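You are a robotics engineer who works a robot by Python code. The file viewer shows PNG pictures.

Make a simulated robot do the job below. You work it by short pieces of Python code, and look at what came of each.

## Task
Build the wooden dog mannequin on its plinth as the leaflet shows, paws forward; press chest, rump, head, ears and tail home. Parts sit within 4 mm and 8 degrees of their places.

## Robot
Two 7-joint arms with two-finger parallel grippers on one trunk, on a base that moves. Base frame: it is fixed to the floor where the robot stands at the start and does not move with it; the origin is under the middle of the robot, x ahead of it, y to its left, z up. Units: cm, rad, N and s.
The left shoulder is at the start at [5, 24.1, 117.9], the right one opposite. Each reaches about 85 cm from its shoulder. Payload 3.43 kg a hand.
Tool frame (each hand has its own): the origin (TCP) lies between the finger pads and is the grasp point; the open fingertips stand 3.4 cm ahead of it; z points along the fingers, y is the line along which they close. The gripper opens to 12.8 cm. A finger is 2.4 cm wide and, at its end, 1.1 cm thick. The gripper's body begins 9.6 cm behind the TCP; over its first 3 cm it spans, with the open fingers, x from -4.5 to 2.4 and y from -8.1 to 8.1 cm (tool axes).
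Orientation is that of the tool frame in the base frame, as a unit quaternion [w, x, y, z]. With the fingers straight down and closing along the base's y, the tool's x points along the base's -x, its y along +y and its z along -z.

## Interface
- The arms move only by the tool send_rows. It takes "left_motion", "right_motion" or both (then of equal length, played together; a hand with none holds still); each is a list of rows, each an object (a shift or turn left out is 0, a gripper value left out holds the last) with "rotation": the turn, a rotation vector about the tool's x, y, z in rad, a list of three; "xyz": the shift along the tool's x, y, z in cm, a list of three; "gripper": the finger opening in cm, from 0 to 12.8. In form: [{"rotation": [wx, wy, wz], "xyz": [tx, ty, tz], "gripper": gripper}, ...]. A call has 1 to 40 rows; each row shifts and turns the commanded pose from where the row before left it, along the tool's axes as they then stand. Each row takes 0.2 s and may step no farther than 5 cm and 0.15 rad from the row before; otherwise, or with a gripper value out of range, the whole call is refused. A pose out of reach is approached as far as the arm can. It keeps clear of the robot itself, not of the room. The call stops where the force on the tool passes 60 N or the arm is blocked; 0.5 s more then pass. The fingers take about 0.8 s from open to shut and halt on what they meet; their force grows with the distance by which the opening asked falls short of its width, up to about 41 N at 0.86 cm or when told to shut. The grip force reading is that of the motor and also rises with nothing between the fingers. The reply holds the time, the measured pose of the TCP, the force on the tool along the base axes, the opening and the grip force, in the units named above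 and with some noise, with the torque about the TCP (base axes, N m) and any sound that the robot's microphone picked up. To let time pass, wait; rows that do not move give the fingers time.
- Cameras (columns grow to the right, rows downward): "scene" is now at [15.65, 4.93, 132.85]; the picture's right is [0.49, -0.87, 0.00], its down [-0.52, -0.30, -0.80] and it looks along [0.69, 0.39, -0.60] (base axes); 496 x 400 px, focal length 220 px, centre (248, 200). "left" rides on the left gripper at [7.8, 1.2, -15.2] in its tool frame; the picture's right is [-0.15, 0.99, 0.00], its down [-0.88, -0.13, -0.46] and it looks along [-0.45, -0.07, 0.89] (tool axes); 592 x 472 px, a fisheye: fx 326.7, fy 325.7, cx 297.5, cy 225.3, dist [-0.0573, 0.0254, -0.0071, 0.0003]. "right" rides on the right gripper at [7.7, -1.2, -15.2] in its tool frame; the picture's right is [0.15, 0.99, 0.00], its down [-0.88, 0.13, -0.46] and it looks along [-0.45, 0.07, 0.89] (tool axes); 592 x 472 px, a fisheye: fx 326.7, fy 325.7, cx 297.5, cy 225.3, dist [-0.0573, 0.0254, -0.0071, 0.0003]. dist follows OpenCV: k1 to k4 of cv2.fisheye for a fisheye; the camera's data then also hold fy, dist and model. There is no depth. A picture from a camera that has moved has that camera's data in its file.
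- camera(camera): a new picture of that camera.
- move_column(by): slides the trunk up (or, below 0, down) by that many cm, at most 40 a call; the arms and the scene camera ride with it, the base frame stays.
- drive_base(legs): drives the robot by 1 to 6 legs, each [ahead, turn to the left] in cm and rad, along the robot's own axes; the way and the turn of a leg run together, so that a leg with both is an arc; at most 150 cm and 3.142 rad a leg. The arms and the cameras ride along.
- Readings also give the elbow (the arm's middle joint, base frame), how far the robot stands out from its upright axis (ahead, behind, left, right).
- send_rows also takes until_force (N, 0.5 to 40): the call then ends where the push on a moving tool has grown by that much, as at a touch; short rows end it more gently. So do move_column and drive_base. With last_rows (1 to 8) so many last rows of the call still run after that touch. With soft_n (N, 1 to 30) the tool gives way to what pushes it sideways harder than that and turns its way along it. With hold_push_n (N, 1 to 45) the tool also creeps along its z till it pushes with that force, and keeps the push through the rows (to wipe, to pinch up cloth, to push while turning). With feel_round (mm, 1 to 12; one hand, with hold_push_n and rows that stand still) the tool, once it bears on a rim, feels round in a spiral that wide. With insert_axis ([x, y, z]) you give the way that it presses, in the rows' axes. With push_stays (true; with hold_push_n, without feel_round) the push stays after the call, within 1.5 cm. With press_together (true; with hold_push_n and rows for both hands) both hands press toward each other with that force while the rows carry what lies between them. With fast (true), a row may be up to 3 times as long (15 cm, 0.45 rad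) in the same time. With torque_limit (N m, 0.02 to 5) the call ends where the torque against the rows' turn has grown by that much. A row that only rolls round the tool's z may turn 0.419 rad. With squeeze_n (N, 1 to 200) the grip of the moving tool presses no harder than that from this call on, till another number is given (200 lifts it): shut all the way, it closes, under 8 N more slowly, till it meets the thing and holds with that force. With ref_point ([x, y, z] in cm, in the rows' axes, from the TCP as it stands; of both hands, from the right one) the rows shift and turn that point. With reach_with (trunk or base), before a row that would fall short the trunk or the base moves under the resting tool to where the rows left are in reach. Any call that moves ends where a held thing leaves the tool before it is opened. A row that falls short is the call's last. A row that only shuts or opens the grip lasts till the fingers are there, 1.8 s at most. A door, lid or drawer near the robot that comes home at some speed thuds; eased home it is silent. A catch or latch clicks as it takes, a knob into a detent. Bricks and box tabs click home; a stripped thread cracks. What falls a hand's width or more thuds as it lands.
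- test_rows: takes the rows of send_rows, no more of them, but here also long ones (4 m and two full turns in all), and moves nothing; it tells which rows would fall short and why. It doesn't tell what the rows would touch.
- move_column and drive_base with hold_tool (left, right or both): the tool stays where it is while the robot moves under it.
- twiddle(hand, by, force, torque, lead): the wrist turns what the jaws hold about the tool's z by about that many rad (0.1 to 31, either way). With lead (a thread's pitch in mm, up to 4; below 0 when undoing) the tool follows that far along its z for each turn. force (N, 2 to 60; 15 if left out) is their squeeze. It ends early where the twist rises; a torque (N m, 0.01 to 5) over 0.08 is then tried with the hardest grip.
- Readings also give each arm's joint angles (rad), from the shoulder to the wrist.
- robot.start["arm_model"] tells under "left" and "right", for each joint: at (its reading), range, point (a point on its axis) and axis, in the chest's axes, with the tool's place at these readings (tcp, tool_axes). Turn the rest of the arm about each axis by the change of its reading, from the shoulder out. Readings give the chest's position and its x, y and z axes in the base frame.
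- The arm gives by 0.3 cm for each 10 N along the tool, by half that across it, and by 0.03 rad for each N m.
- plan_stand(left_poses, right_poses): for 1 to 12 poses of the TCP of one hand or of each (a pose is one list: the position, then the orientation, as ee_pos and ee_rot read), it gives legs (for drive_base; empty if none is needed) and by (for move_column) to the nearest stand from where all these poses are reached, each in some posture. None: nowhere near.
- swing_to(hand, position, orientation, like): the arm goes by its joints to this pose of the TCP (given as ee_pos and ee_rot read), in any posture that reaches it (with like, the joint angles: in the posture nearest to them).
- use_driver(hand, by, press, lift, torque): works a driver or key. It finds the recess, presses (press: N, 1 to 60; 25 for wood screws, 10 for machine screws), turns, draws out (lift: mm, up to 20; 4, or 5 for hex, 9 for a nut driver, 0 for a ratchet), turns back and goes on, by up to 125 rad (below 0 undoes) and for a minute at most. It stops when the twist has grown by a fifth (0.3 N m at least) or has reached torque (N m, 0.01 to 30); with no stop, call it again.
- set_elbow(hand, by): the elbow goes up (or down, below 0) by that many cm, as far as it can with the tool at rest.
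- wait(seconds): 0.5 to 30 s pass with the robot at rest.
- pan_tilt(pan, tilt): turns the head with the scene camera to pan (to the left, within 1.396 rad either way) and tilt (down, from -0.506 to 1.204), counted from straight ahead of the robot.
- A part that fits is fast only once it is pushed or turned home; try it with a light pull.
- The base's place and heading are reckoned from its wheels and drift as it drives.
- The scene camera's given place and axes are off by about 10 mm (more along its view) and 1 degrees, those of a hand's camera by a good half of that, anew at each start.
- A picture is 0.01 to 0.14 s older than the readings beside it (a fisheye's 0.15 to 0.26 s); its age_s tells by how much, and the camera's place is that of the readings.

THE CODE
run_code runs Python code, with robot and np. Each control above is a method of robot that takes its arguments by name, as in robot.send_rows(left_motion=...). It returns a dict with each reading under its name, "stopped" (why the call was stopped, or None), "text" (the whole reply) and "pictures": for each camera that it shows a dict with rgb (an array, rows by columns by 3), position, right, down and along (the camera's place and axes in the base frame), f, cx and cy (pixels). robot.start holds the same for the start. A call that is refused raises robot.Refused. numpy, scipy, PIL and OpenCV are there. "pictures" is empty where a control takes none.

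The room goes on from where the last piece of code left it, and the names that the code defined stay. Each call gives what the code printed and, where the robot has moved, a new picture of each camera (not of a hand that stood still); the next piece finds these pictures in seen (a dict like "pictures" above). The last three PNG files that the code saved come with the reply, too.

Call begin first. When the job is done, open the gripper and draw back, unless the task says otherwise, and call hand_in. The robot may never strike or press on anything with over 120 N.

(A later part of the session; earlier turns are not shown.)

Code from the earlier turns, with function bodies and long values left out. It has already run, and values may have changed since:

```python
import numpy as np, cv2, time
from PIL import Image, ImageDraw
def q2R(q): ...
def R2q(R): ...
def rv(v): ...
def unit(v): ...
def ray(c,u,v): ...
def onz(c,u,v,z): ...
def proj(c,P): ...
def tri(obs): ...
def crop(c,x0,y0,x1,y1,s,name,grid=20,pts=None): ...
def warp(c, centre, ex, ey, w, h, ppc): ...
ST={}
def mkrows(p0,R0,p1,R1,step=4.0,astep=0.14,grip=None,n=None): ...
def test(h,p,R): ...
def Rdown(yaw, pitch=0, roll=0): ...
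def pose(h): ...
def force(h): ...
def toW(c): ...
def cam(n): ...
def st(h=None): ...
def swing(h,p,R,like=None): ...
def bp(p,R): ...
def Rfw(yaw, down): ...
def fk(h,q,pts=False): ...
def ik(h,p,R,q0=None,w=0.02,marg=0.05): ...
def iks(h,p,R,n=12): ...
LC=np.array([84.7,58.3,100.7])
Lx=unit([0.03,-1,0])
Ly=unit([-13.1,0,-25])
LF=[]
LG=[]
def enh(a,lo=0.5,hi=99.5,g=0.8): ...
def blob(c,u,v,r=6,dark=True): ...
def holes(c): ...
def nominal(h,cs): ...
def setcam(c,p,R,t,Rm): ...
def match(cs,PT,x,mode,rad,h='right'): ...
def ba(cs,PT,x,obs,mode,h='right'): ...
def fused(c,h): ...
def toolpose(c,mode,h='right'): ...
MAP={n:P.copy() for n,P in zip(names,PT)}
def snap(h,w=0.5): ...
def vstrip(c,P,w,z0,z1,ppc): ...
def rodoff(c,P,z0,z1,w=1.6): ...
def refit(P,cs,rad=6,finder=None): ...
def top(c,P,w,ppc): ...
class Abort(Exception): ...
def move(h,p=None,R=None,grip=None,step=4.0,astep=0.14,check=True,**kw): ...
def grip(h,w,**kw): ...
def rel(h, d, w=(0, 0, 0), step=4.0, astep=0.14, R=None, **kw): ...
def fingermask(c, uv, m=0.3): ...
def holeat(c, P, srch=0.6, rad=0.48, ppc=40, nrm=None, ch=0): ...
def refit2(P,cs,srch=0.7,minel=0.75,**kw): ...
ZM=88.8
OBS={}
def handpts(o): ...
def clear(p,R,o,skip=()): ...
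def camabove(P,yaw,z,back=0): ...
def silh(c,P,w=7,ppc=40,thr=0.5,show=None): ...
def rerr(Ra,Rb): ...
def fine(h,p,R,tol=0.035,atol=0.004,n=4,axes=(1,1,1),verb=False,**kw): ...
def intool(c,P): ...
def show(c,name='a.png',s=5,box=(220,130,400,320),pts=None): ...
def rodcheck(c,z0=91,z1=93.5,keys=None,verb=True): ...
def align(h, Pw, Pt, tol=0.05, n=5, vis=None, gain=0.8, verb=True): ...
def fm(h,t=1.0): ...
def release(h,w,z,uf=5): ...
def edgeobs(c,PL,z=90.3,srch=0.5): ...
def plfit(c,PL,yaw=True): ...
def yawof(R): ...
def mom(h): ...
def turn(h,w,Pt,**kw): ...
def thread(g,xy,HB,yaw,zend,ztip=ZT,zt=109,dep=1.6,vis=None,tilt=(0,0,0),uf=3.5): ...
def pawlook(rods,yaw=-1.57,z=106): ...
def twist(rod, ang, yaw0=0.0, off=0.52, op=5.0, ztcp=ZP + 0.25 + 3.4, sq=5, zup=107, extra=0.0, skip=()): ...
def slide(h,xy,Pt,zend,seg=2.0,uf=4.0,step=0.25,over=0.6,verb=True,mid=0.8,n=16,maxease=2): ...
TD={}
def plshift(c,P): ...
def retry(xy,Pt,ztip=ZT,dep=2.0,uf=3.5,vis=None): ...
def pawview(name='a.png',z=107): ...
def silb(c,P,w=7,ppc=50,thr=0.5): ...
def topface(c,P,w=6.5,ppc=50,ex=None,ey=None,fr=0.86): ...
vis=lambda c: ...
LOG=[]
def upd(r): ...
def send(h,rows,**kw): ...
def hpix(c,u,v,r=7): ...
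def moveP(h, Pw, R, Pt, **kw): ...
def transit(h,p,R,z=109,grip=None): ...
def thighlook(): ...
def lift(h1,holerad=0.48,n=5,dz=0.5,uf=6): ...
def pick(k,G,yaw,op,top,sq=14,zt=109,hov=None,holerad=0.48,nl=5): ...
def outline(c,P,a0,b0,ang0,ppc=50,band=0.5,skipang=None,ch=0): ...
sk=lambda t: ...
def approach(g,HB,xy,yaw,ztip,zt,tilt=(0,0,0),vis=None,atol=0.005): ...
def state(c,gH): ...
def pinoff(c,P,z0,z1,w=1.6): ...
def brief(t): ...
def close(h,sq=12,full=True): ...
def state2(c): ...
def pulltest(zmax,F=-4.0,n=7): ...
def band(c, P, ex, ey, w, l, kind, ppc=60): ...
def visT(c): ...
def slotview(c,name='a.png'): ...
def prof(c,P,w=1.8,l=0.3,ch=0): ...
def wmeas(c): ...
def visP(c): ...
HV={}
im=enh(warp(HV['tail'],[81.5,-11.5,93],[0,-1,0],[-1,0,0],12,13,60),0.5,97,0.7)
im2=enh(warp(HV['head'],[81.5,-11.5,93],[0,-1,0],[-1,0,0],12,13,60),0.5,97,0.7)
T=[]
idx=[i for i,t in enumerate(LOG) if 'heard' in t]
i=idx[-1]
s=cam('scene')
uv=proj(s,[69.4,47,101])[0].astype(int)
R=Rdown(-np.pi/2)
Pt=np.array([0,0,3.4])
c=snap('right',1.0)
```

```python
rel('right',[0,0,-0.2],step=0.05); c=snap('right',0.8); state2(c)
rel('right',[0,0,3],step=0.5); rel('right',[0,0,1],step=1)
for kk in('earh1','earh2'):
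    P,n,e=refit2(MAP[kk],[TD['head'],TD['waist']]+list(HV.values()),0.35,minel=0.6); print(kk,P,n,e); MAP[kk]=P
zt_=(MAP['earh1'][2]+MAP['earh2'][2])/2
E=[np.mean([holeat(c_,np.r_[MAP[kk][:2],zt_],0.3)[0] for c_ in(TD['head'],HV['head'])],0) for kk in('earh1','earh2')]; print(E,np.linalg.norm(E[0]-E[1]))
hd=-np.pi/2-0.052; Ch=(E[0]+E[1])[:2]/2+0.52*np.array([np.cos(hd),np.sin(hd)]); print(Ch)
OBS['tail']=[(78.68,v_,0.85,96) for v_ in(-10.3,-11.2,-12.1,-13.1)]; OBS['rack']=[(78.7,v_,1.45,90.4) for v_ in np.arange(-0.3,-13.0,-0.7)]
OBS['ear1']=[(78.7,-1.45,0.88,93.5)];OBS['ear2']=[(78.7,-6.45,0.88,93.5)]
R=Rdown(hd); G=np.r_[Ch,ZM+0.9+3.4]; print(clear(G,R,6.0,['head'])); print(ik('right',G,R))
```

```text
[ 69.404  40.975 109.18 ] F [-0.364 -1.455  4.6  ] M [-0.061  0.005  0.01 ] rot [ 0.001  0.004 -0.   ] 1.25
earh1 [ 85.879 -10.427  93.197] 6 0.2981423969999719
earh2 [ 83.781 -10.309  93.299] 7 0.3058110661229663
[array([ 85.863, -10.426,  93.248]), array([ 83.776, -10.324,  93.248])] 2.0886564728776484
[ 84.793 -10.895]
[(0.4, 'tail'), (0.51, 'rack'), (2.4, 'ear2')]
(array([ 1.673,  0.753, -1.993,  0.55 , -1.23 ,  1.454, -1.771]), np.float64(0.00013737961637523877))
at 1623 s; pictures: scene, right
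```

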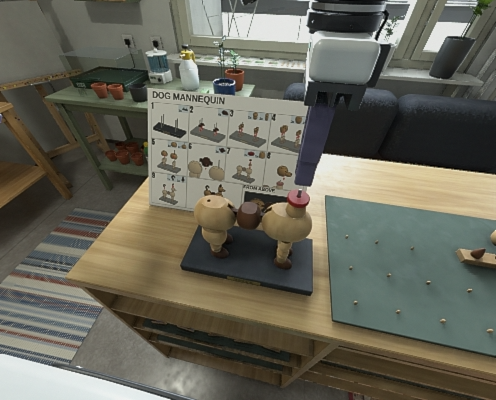

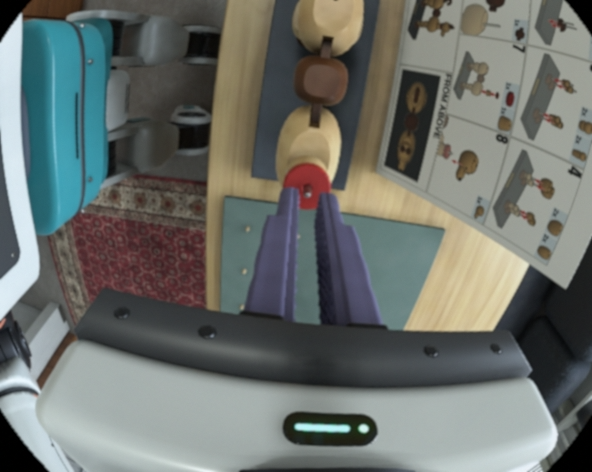

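```python
OBS['collaron']=[(69.39,40.97,1.8,109.15)]
move('right',[70,24,116],Rdown(-np.pi/2))
k='head'
g=pick(k,G,hd,5.9,E[0],zt=101.5,hov=100.3,nl=3); print(g['H'],g['up'],yawof(g['Rg']))
c=snap('right'); Ea=intool(c,holeat(c,c['P']+c['R']@g['H'],0.3)[0]); Eb=intool(c,holeat(c,c['P']+c['R']@(g['H']-[0,2.09,0]),0.3)[0]); print(Ea,Eb)
im=enh(warp(c,c['P']+c['R']@[0,0,Ea[2]],c['R'][:,1],-c['R'][:,0],7,12,60)); cv2.line(im,(210,0),(210,719),(255,0,0),1); cv2.line(im,(0,360),(419,360),(255,0,0),1); Image.fromarray(im).save('b.png')
```

```text
clear [(0.42, 'tail'), (0.56, 'rack'), (2.42, 'ear2')]
hover err [-0.007  0.031  0.008] [ 0.003 -0.001 -0.001] [ 0.052 -0.025]
grasp err [-0.063  0.057  0.121] [ 0.002 -0.002 -0.001]
closed 4.61 38.1 F [0.073 0.291 0.7  ]
hole [ 0.583  1.001 -0.272] [ 0.601  1.028 -0.272] [ 0.597  1.025 -0.272] F [ 0.534 -0.34  -0.4  ] 4.61
[ 0.597  1.025 -0.272] [-0.002 -0.001 -1.   ] -1.6213506073943125
[ 0.596  1.023 -0.272] [ 0.581 -1.053 -0.272]
at 1647 s; pictures: scene, right, a.png, b.png
```

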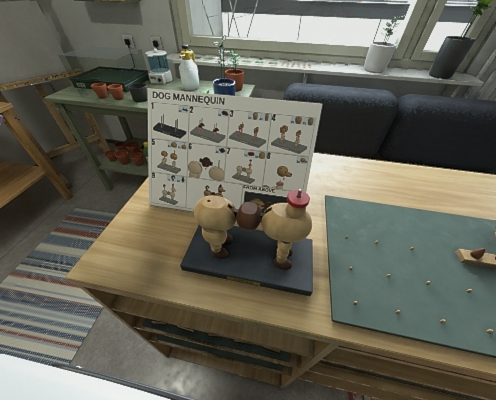

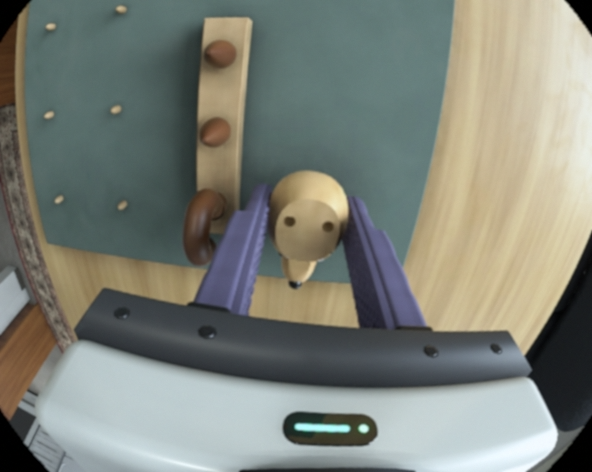

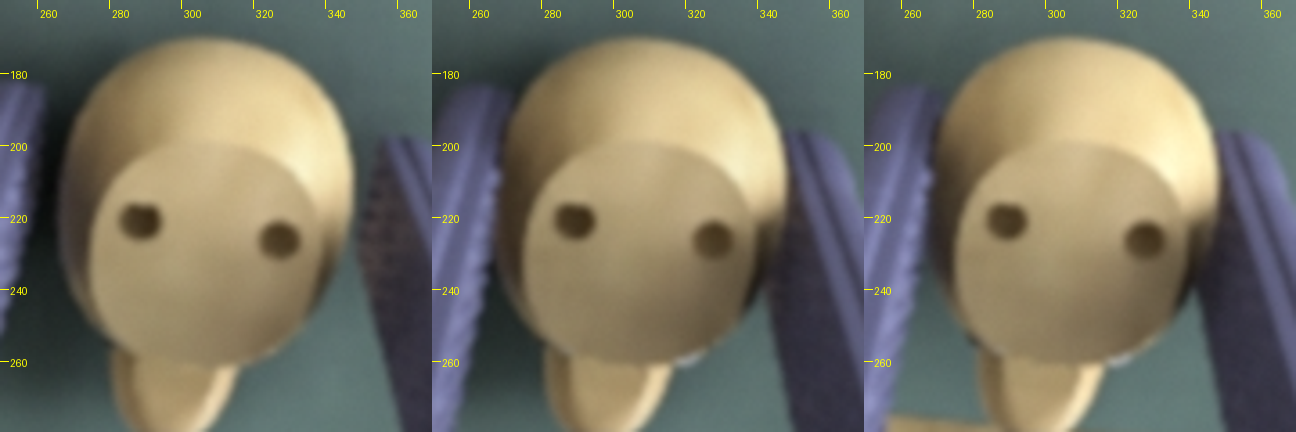

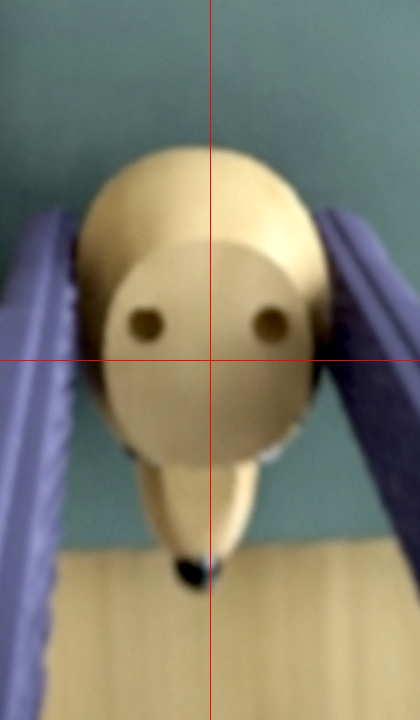

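```python
rel('right',[0.3,0,3],step=0.6)
move('right',[85.3,8,97.6],Rdown(-np.pi/2),step=1.5); move('right',[70,27,97.6],Rdown(-np.pi/2),step=1.5)
gH=Ea.copy(); g2=dict(H=np.array([0.31,-0.015,-0.272]),up=g['up']); NP=np.array([69.38,40.99,110.4])
c,Pt,R=approach(g2,4.45,NP,-np.pi/2+0.005,110.4,116.5,atol=0.007)
r=rel('right',[0,0,109.4-(c['P']+c['R']@Pt)[2]],step=0.08,until_force=3); c=snap('right',1.0); state(c,gH)
s=cam('scene'); uv=proj(s,[69.4,42,108])[0].astype(int); crop(s,uv[0]-50,uv[1]-45,uv[0]+50,uv[1]+55,7,'a.png')
```

```text
align [-0.014  0.182 -0.595] None
  align [ 0.043  0.061 -0.085] None
  align [-0.075  0.019 -0.025] None
  align [ 0.037 -0.072 -0.084] None
  align [ 0.07  -0.025 -0.118] None
  align [-0.065  0.003 -0.123] None
rot [ 0.001 -0.001  0.005]
[ 69.428  40.94  109.323] F [ 0.     0.412 -0.9  ] M [0.027 0.024 0.03 ] rot [ 0.003 -0.001  0.007] hole [ 0.593  1.023 -0.272]
at 1673 s; pictures: scene, right, a.png
```

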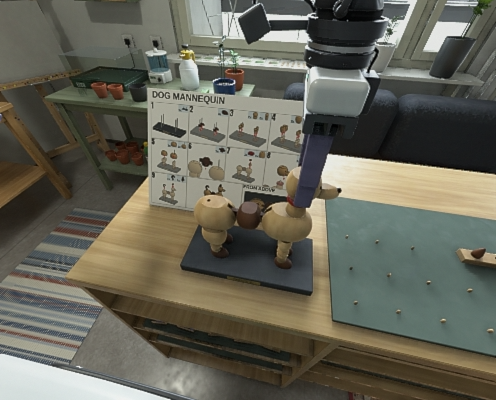

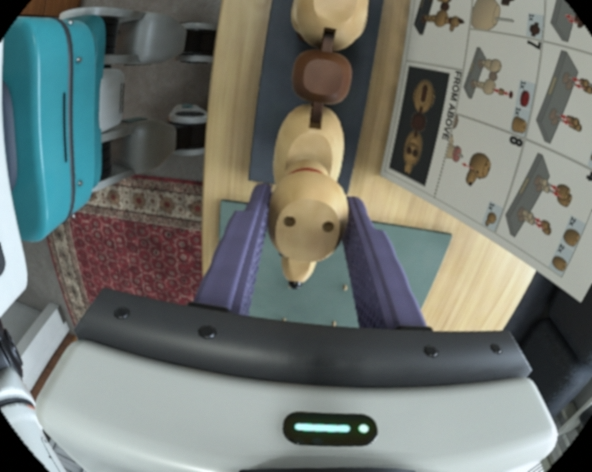

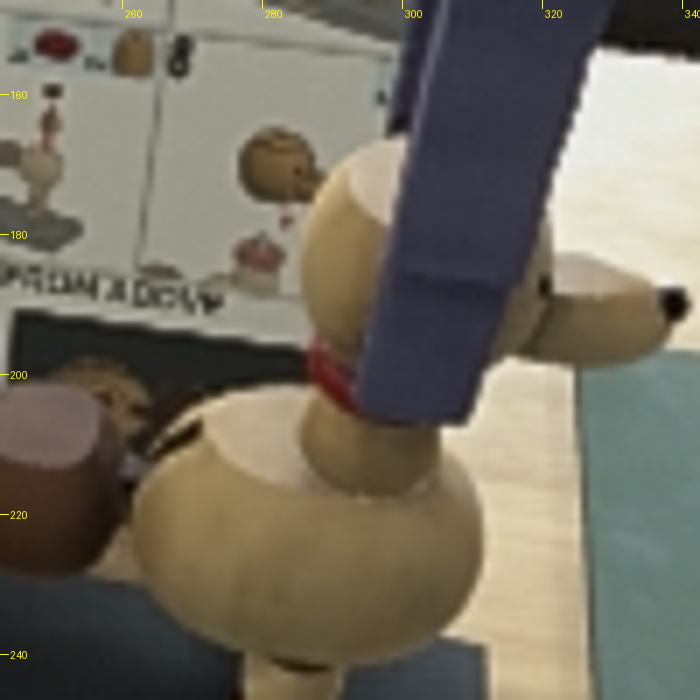

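```python
def heard(n0): return [l for t in LOG[n0:] for l in t.split('\n') if l.startswith('heard')]
def press(gH=None,n=10,fmax=14,dz=0.1):
    n0=len(LOG)
    for i in range(n):
        f=force('right'); e=np.where(np.abs(f[:2])>1.2,np.clip(0.012*f[:2],-0.04,0.04),0)
        rel('right',[e[0],e[1],-dz],step=0.05); c=snap('right',0.8)
        state(c,gH) if gH is not None else state2(c)
        if force('right')[2]>fmax or (any('snap' in h for h in heard(n0)) and force('right')[2]>5): break
    return c,heard(n0)
c,hs=press(gH); print(hs)
```

```text
[ 69.527  40.991 109.204] F [ 0.024 -0.728 -0.5  ] M [-0.015  0.024 -0.01 ] rot [ 0.001 -0.002  0.005] hole [ 0.59   1.023 -0.272]
[ 69.539  40.978 109.162] F [-0.194  0.873 -1.   ] M [0.017 0.027 0.   ] rot [ 0.002 -0.001  0.006] hole [ 0.59   1.021 -0.272]
[ 69.434  40.991 109.171] F [ 0.049 -0.218  2.   ] M [-0.012 -0.007  0.   ] rot [0.002 0.    0.005] hole [ 0.592  1.026 -0.272]
   SOUND heard: snap
[ 69.35   40.925 109.209] F [-0.873 -1.843  7.1  ] M [-0.068  0.099 -0.01 ] rot [ 0.002 -0.001  0.005] hole [ 0.593  1.023 -0.272]
['heard: snap']
at 1678 s; pictures: scene
```

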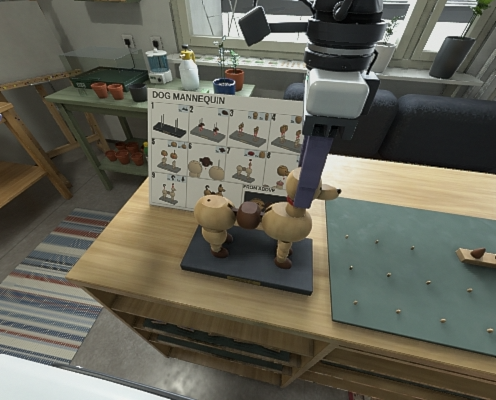

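```python
def unload(n=5):
    for i in range(n):
        f=fm('right',1.5); print('   F',f,mom('right'))
        if np.abs(f[:2]).max()<1.0 and -1<f[2]<3.5: break
        rel('right',np.r_[np.where(np.abs(f[:2])>0.9,np.clip(0.012*f[:2],-0.04,0.04),0),np.clip(0.025*(f[2]-2),-0.1,0.1) if not -1<f[2]<3.5 else 0],step=0.05)
def letgo(op,z):
    n0=len(LOG); unload(); w=ST['right_opening']
    send('right',[{'gripper':float(a)} for a in np.linspace(max(w-0.5,0.35),w+0.35,8)]); upd(robot.wait(seconds=0.6)); print('eased',ST['right_opening'],ST['right_gripper_force'],force('right'))
    release('right',op,z); print('sounds',heard(n0))
letgo(6.2,120)
EV=[]
for P,yaw,z in[([69.4,41.3],-1.57,118),([69.4,44],-0.3,119),([67,41],-2.6,119)]:
    p,R_=camabove(P,yaw,z); transit('right',p,R_,120); move('right',p,R_); EV.append(snap('right'))
for p,R_ in[([69.4,41,119.5],Rdown(-3.14)),([69.4,41,119.5],Rdown(-1.57)),([69.4,41,119.5],Rdown(0))]:
    transit('right',p,R_,120); move('right',p,R_); EV.append(snap('right'))
EH={}
for kk,u_ in(('far',70.45),('near',68.36)):
    EH[kk],n,e=refit2([u_,41.26,113.62],EV,0.35); print(kk,EH[kk],n,e)
im=enh(warp(EV[0],[69.4,41.3,113.6],[0,-1,0],[-1,0,0],14,8,70)); cv2.line(im,(0,280),(979,280),(255,0,0),1); Image.fromarray(im).save('a.png')
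```

```text
F [-0.849 -0.922  5.5  ] [-0.041  0.041  0.03 ]
   F [-2.134 -0.291  4.7  ] [-0.012  0.034  0.   ]
   F [-2.304 -0.97   3.   ] [-0.034  0.07   0.   ]
   F [-0.097 -1.213  2.9  ] [-0.019  0.046 -0.05 ]
   F [-0.17  -0.267  2.5  ] [ 0.022  0.046 -0.05 ]
eased 5.01 0.0 [ 0.412 -0.412 -0.2  ]
opened 6.19 [-0.606  0.049 -0.9  ]
sounds []
far [ 70.453  41.197 113.541] 6 0.4169998667732268
near [ 68.356  41.204 113.563] 6 0.36742346141747667
at 1719 s; pictures: scene, right, a.png
```

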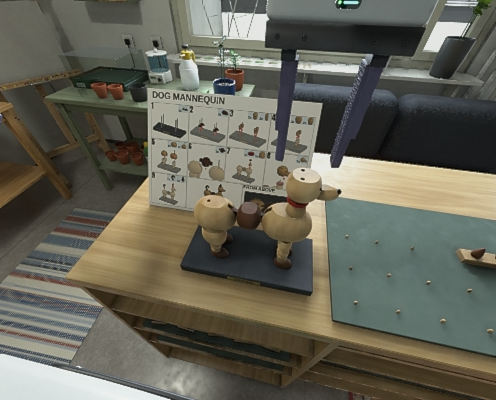

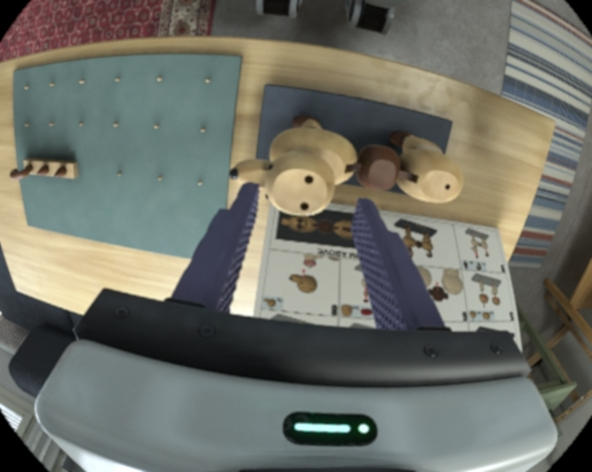

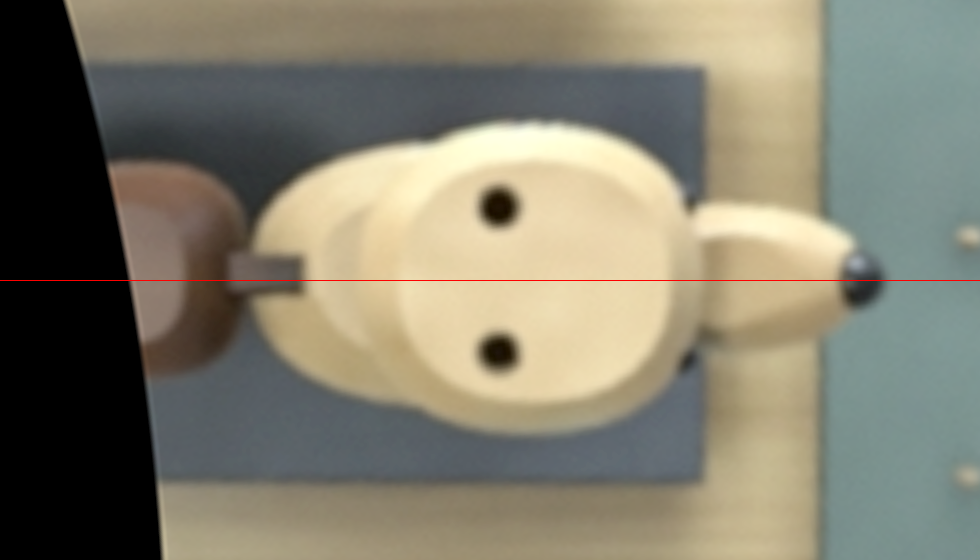

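```python
import inspect
print(pose('right'))
```

```text
(array([ 69.596,  41.302, 119.48 ]), array([[-1.   ,  0.002, -0.002],
       [ 0.002,  1.   , -0.002],
       [ 0.002, -0.002, -1.   ]]))
at 1719 s; pictures: none, as the robot has not moved
```

```python
from PIL import Image
c=cam('scene'); Image.fromarray(c['rgb']).resize((1488,1200),Image.LANCZOS).save('a.png')
Image.fromarray(HV['tail']['rgb']).resize((1184,944),Image.LANCZOS).save('b.png')
Image.fromarray(HV['s1']['rgb']).resize((1184,944),Image.LANCZOS).save('c.png')
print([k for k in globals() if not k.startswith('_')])
```

```text
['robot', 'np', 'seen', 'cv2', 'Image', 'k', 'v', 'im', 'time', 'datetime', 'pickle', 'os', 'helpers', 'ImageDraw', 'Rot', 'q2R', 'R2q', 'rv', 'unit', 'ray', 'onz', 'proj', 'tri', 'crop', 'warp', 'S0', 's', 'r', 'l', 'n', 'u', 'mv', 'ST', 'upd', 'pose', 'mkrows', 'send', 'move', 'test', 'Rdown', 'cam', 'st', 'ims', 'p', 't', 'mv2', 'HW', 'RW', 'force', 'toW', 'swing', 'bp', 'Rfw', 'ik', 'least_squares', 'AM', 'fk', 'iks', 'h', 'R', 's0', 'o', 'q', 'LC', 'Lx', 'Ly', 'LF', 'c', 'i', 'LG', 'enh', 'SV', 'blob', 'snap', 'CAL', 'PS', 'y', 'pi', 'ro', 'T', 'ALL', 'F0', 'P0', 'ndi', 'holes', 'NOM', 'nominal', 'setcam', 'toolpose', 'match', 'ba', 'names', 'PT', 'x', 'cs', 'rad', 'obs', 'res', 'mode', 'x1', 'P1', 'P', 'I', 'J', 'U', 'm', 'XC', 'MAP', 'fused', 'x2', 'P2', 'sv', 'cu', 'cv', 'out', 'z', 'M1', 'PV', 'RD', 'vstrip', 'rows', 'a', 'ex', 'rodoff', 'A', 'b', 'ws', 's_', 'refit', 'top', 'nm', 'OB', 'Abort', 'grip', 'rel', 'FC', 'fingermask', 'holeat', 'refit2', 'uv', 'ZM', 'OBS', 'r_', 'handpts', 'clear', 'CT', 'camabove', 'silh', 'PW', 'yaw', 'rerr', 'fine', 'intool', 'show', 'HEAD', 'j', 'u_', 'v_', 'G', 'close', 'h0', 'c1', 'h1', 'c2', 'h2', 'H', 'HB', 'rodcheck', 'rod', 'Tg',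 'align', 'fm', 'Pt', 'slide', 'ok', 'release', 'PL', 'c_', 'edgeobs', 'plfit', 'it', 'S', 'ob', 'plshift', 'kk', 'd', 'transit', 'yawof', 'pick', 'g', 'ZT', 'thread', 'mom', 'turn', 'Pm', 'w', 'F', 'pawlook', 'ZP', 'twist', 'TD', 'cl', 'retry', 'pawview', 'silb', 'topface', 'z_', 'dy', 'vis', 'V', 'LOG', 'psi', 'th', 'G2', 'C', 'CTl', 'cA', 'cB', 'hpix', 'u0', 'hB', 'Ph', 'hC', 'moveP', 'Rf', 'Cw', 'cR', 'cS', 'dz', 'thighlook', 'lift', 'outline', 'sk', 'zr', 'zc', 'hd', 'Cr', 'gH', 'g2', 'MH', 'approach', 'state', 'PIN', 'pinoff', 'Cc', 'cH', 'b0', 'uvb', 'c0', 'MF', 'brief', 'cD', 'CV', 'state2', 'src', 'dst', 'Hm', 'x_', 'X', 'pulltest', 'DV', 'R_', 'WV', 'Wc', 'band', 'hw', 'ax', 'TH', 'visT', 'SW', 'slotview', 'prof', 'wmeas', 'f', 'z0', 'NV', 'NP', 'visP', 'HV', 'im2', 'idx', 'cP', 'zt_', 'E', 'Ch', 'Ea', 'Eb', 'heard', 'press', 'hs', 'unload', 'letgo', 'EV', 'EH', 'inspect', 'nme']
at 1719 s; pictures: a.png, b.png, c.png
```

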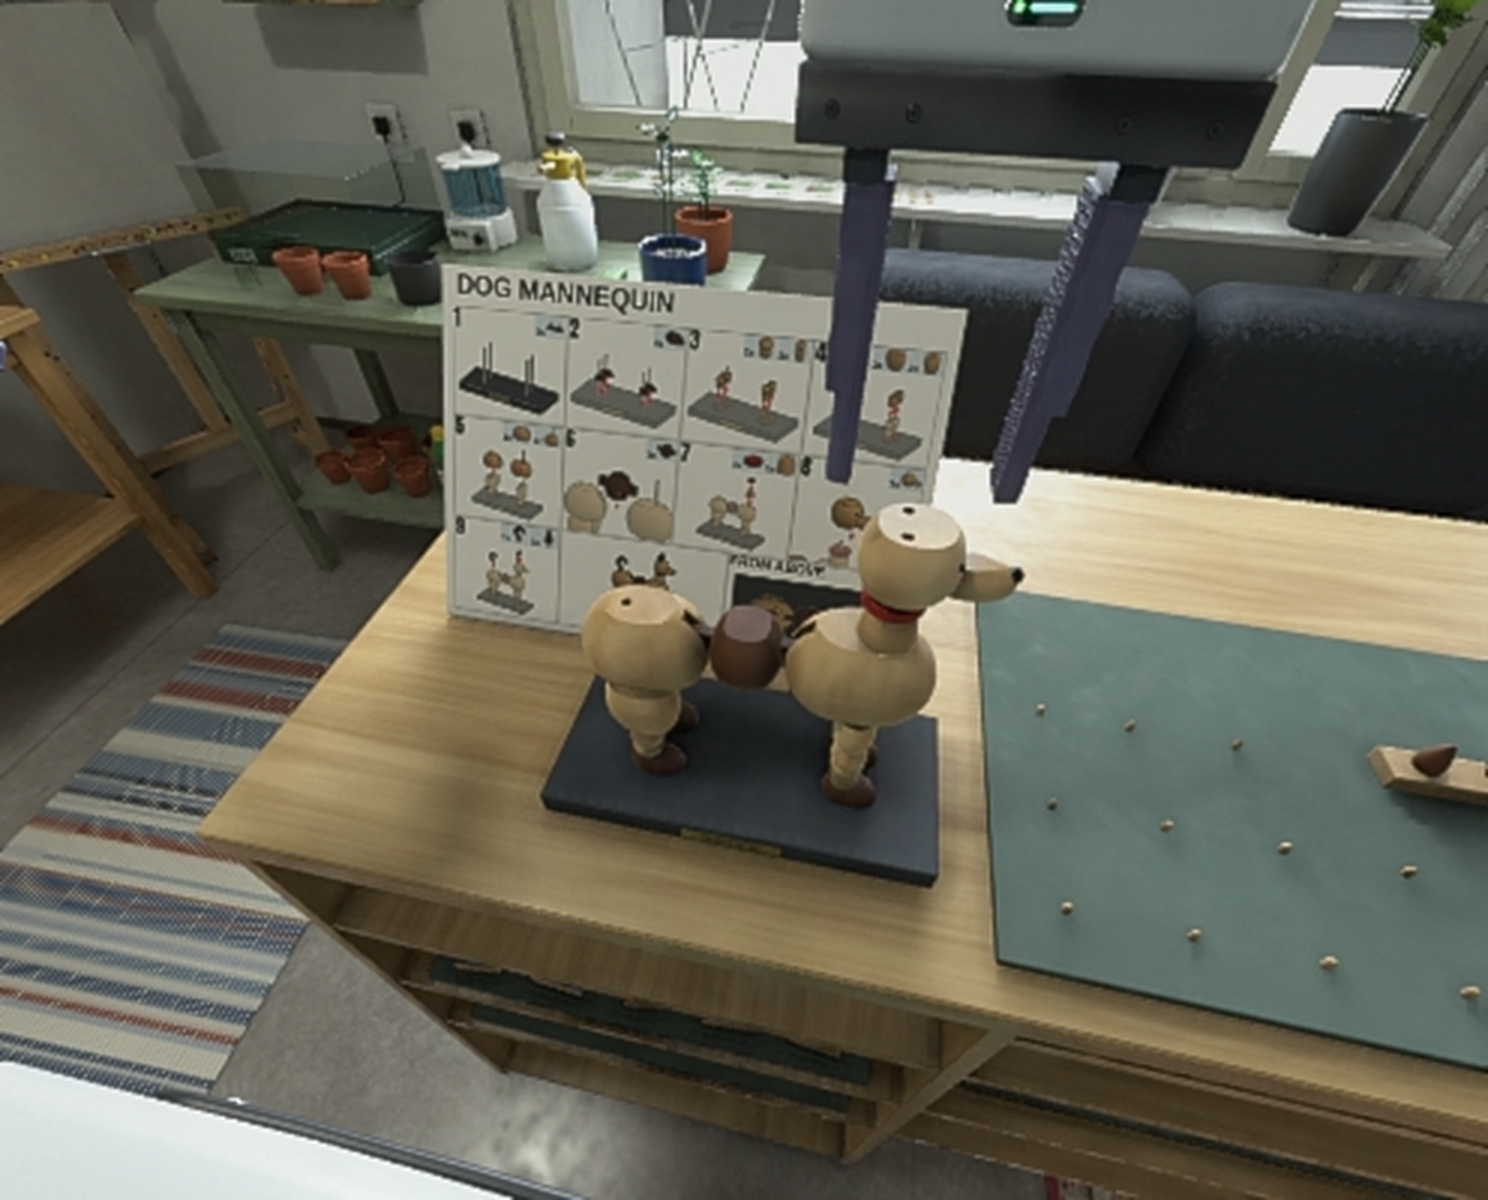

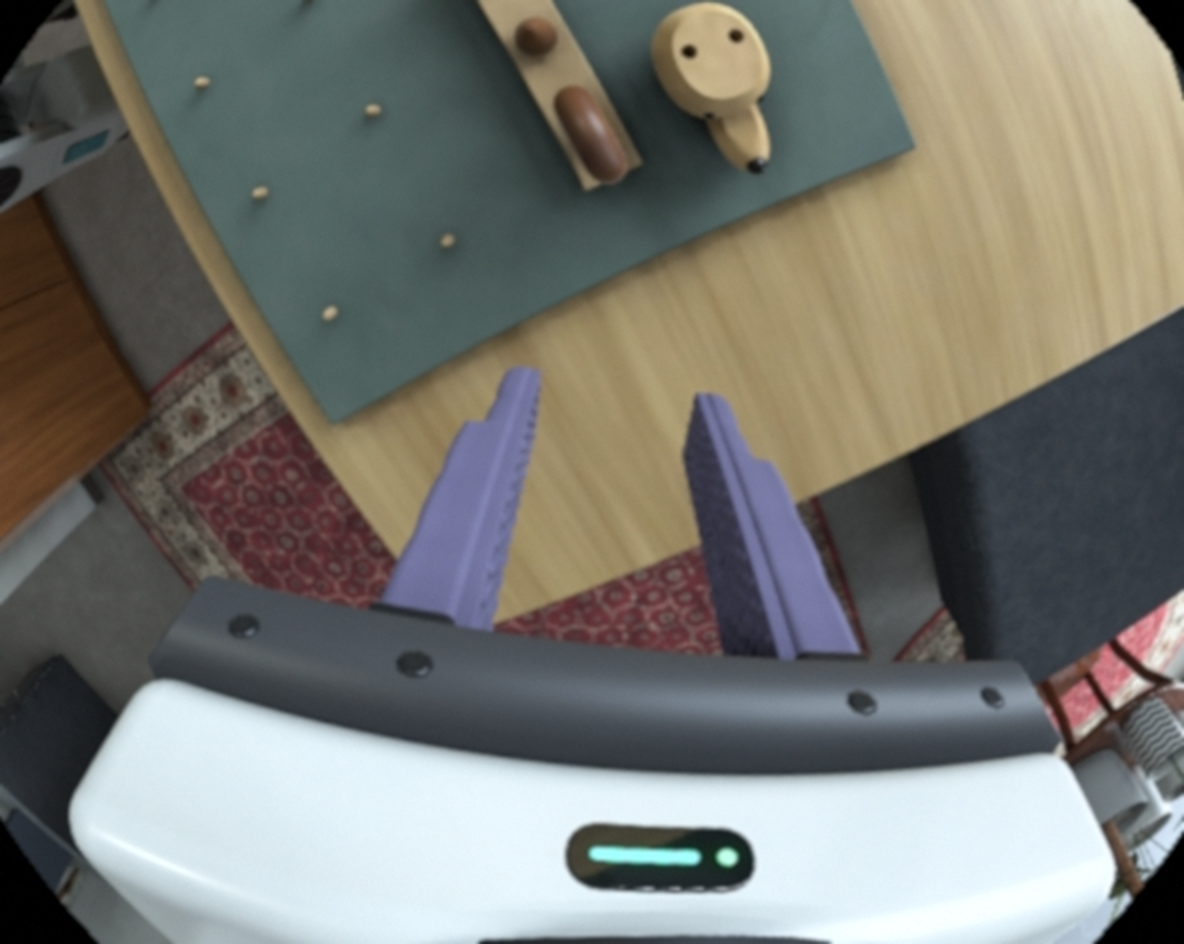

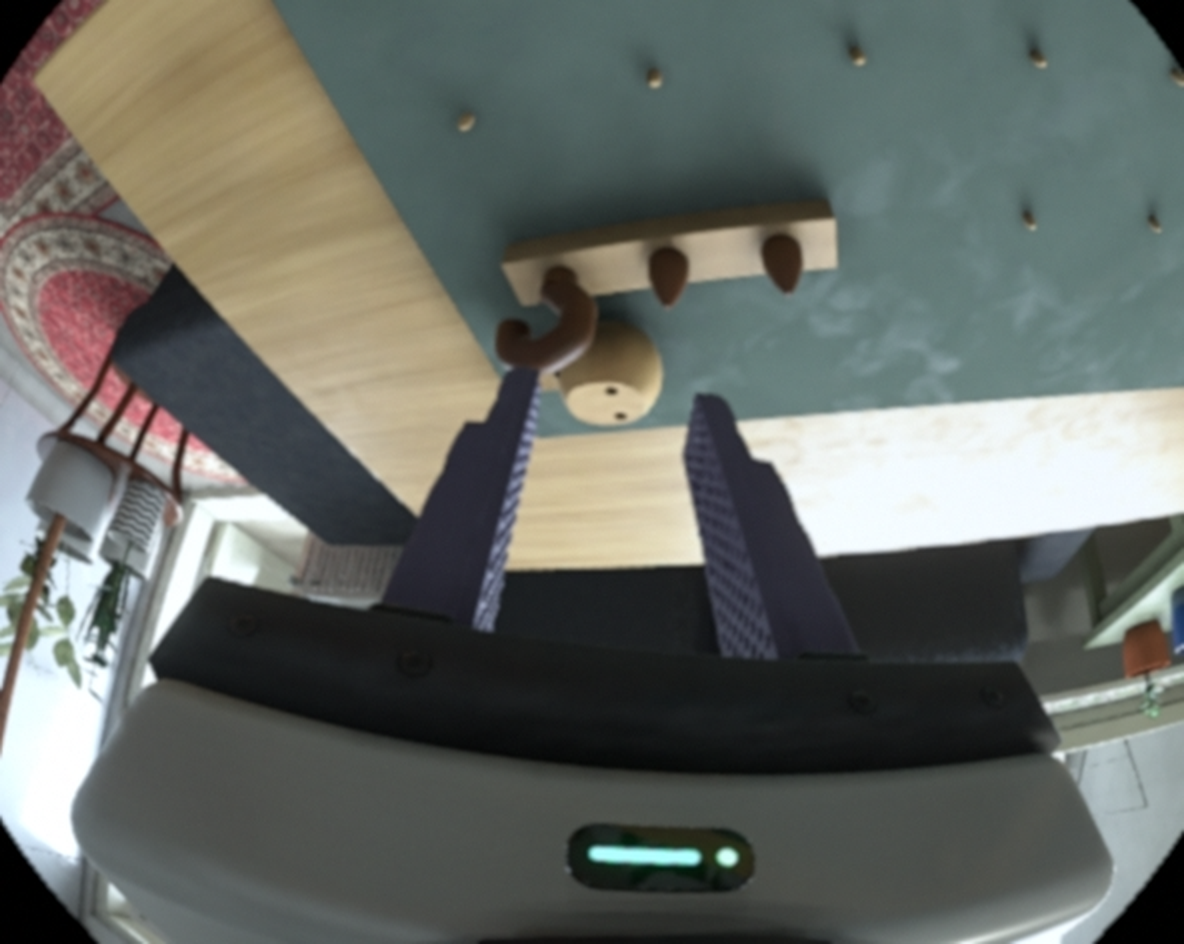

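```python
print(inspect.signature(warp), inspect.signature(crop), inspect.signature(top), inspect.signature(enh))
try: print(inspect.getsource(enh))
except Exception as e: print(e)
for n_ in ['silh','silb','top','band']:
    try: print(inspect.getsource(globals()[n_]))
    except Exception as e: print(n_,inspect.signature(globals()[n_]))
print(type(LG), LG.keys() if isinstance(LG,dict) else len(LG), LC, Lx, Ly, type(LF))
a=np.hstack([warp(HV[k],[78.68,-11.7,93],[0,-1,0],[0,0,-1],8,9,80) for k in ('s1','s2')])
a=(255*(a/255.)**0.6).astype(np.uint8).copy()
for x in range(0,a.shape[1],80): a[:,x]=255
for y in range(0,a.shape[0],80): a[y]=255
Image.fromarray(a).save('a.png')
print(HV['s1']['position'],HV['s2']['position'])
```

```text
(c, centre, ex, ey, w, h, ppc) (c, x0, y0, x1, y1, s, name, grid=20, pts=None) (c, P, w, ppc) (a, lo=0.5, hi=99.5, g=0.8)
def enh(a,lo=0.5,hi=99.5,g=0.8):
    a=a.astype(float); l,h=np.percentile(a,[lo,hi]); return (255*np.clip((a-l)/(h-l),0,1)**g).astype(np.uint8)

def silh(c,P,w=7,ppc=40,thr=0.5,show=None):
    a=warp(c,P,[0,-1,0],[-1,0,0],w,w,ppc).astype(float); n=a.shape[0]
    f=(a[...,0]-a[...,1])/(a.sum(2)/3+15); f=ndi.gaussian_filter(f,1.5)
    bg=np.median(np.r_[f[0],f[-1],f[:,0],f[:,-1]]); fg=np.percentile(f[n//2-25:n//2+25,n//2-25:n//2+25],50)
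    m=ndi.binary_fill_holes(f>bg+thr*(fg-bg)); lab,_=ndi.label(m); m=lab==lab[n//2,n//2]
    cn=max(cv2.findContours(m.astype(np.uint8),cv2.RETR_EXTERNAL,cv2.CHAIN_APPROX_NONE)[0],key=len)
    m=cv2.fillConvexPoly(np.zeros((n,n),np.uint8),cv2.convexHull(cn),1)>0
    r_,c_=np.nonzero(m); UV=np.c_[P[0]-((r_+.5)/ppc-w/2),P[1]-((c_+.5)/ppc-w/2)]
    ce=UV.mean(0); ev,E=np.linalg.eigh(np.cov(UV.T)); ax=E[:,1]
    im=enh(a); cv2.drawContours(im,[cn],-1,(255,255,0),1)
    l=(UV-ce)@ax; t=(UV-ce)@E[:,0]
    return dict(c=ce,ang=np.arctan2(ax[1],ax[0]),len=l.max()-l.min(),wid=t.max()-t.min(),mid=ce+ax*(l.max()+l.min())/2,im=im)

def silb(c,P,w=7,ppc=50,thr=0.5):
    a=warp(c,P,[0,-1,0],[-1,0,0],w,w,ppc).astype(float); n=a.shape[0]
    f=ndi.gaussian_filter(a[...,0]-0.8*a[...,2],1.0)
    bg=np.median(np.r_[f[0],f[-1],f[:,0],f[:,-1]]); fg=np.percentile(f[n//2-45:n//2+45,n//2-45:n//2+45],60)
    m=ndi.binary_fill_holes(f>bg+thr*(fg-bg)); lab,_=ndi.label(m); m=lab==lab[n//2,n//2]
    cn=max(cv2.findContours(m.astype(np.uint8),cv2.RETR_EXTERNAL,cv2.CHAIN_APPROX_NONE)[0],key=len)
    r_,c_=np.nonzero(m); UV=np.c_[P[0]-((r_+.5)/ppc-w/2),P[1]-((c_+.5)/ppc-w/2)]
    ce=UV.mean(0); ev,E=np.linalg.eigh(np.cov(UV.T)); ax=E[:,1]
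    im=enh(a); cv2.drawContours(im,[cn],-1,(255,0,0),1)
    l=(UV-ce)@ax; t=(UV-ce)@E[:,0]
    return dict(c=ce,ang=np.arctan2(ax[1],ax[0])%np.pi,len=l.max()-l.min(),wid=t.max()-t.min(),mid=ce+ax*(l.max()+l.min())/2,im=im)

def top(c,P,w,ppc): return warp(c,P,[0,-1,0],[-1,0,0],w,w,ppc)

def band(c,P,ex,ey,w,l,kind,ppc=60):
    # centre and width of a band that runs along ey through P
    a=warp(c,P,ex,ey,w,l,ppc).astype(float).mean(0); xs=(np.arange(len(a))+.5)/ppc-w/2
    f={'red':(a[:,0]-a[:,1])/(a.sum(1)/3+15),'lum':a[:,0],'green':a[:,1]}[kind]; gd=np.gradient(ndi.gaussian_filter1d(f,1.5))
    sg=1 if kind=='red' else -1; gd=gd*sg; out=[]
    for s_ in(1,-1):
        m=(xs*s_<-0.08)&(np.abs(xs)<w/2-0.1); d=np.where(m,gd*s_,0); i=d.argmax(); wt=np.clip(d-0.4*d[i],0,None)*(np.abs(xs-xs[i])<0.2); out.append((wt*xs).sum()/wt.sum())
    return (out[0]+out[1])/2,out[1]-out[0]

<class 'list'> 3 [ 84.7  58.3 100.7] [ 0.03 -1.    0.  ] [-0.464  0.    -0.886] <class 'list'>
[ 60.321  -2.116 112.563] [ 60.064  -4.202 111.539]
at 1719 s; pictures: a.png
```

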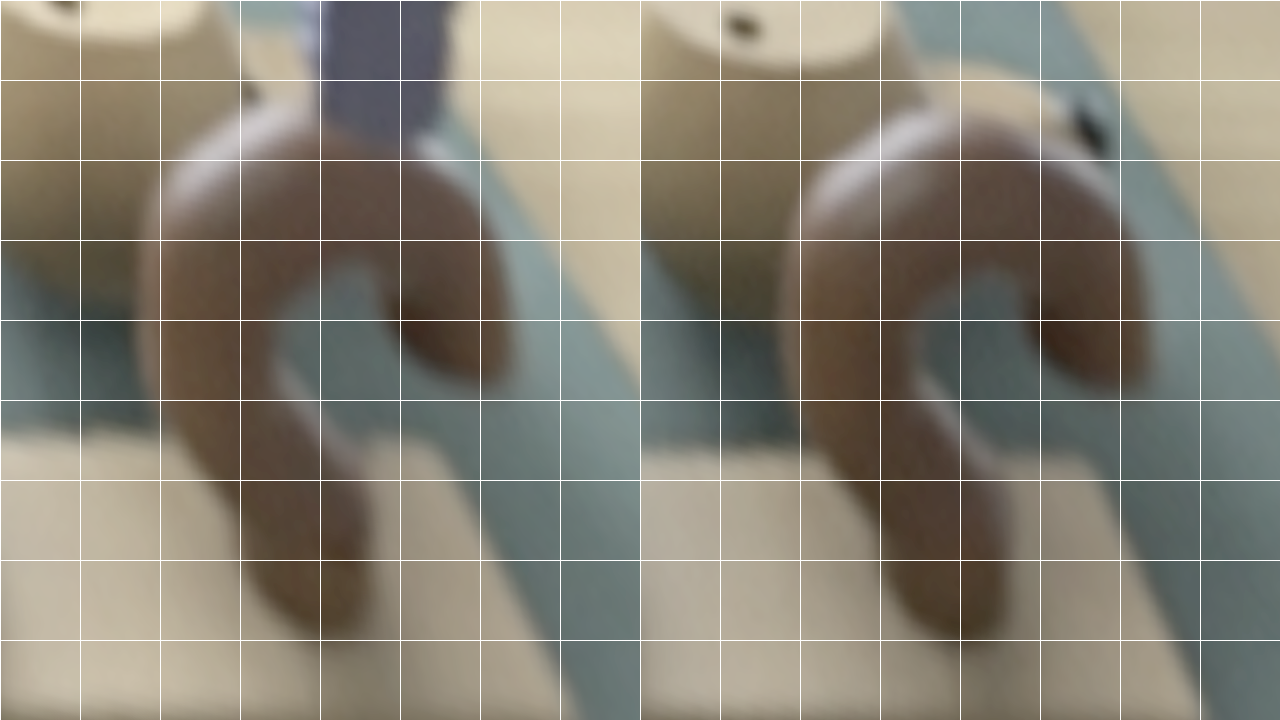

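```python
ims=[]
for i,c_ in enumerate(LG):
    a=warp(c_,LC+Ly*8,Lx,Ly,42,13,32); ims.append(enh(a))
Image.fromarray(np.vstack(ims)).save('a.png')
```

```text
at 1719 s; pictures: a.png
```

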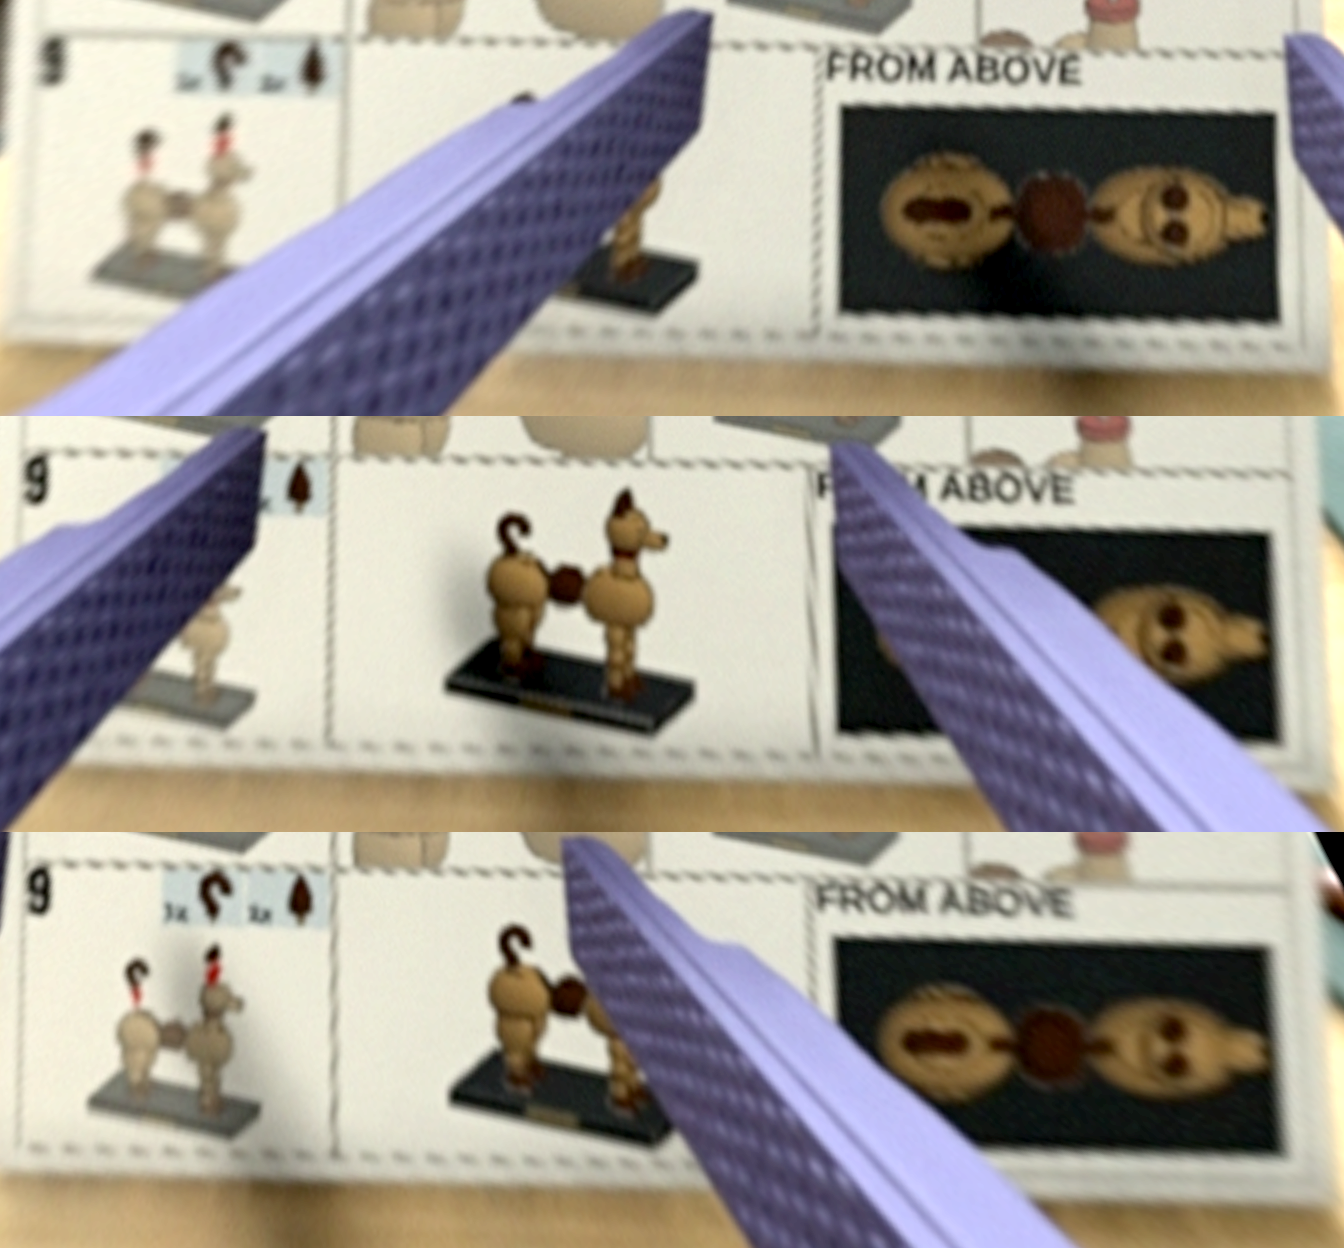

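```python
OBS['headdog']=[(69.42,40.8,2.6,113.7),(69.42,37.0,1.4,112.5)]
transit('right',[74,5,108],Rdown(-np.pi/2),z=120,grip=4.0)
RV={}
for k,P in (('ear1',(78.7,-1.45)),('ear2',(78.7,-6.45)),('tail',(78.68,-11.5))):
    p,R=camabove(P,-np.pi/2,101.5)
    if k=='ear1': move('right',[p[0],p[1],112],R)
    move('right',p,R,step=2.5); RV[k]=snap('right',1.0); print(k,RV[k]['position'])
ims=[enh(top(RV[k],[78.7,v_,z_],6,70)) for k,v_,z_ in (('ear1',-1.45,91.0),('ear2',-6.45,91.0),('tail',-11.5,94))]
Image.fromarray(np.hstack(ims)).save('a.png')
```

```text
ear1 [ 78.637  -1.21  117.617]
ear2 [ 78.655  -6.443 117.529]
tail [ 78.531 -11.454 117.539]
at 1731 s; pictures: scene, right, a.png
```

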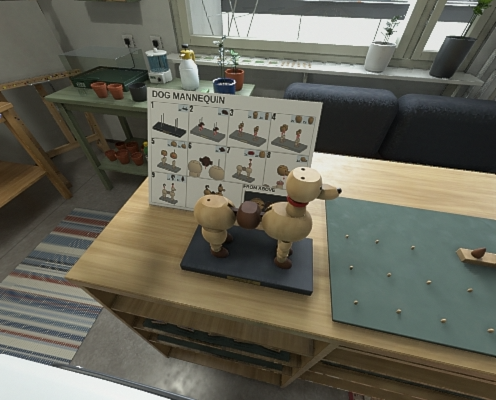

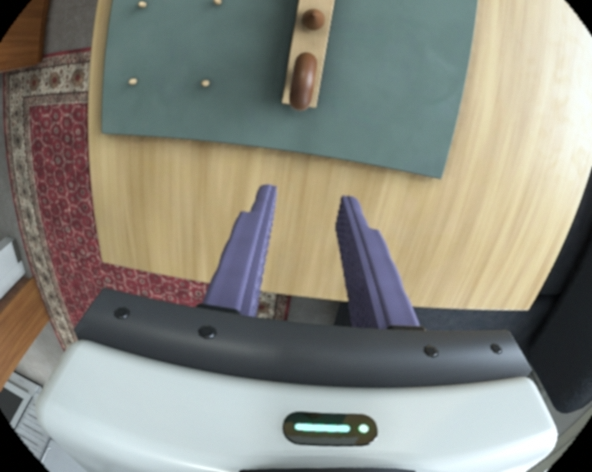

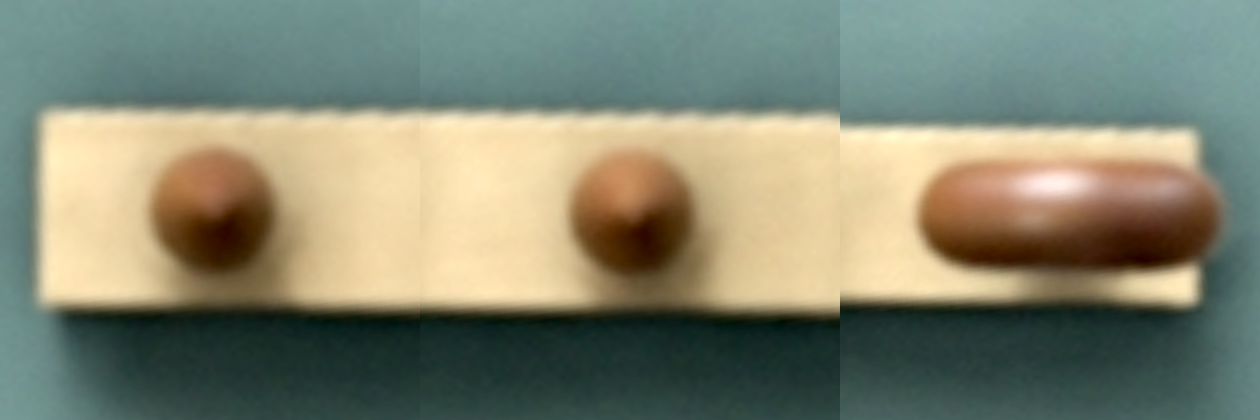

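```python
R=Rdown(-np.pi/2); Tg=np.array([78.67,-11.47,94.6])
move('right',Tg+[0,0,6],R,step=2)
for i in range(3):
    c=snap('right'); w=rerr(c['R'],R)
    if np.abs(w).max()<0.005: break
    rel('right',[0,0,0],0.8*w)
align('right',Tg+[0,0,6],np.zeros(3),tol=0.1,n=2)
rel('right',[0,0,-6],step=0.6,until_force=4)
c=align('right',Tg,np.zeros(3),tol=0.04,n=5,gain=0.7); print(rerr(c['R'],R),force('right'))
show(c,pts=[[78.67,-11.47,90.3],[78.67,-11.47,96]])
```

```text
align [-0.068 -0.053 -0.055] None
  align [-0.13  -0.102  0.103] None
  align [0.093 0.033 0.053] None
  align [-0.081 -0.011  0.075] None
  align [-0.081 -0.011  0.069] None
  align [ 0.108  0.046 -0.06 ] None
  align [-0.029  0.029  0.032] None
[0.    0.001 0.   ] [-0.922  0.437 -0.3  ]
at 1742 s; pictures: scene, right, a.png
```

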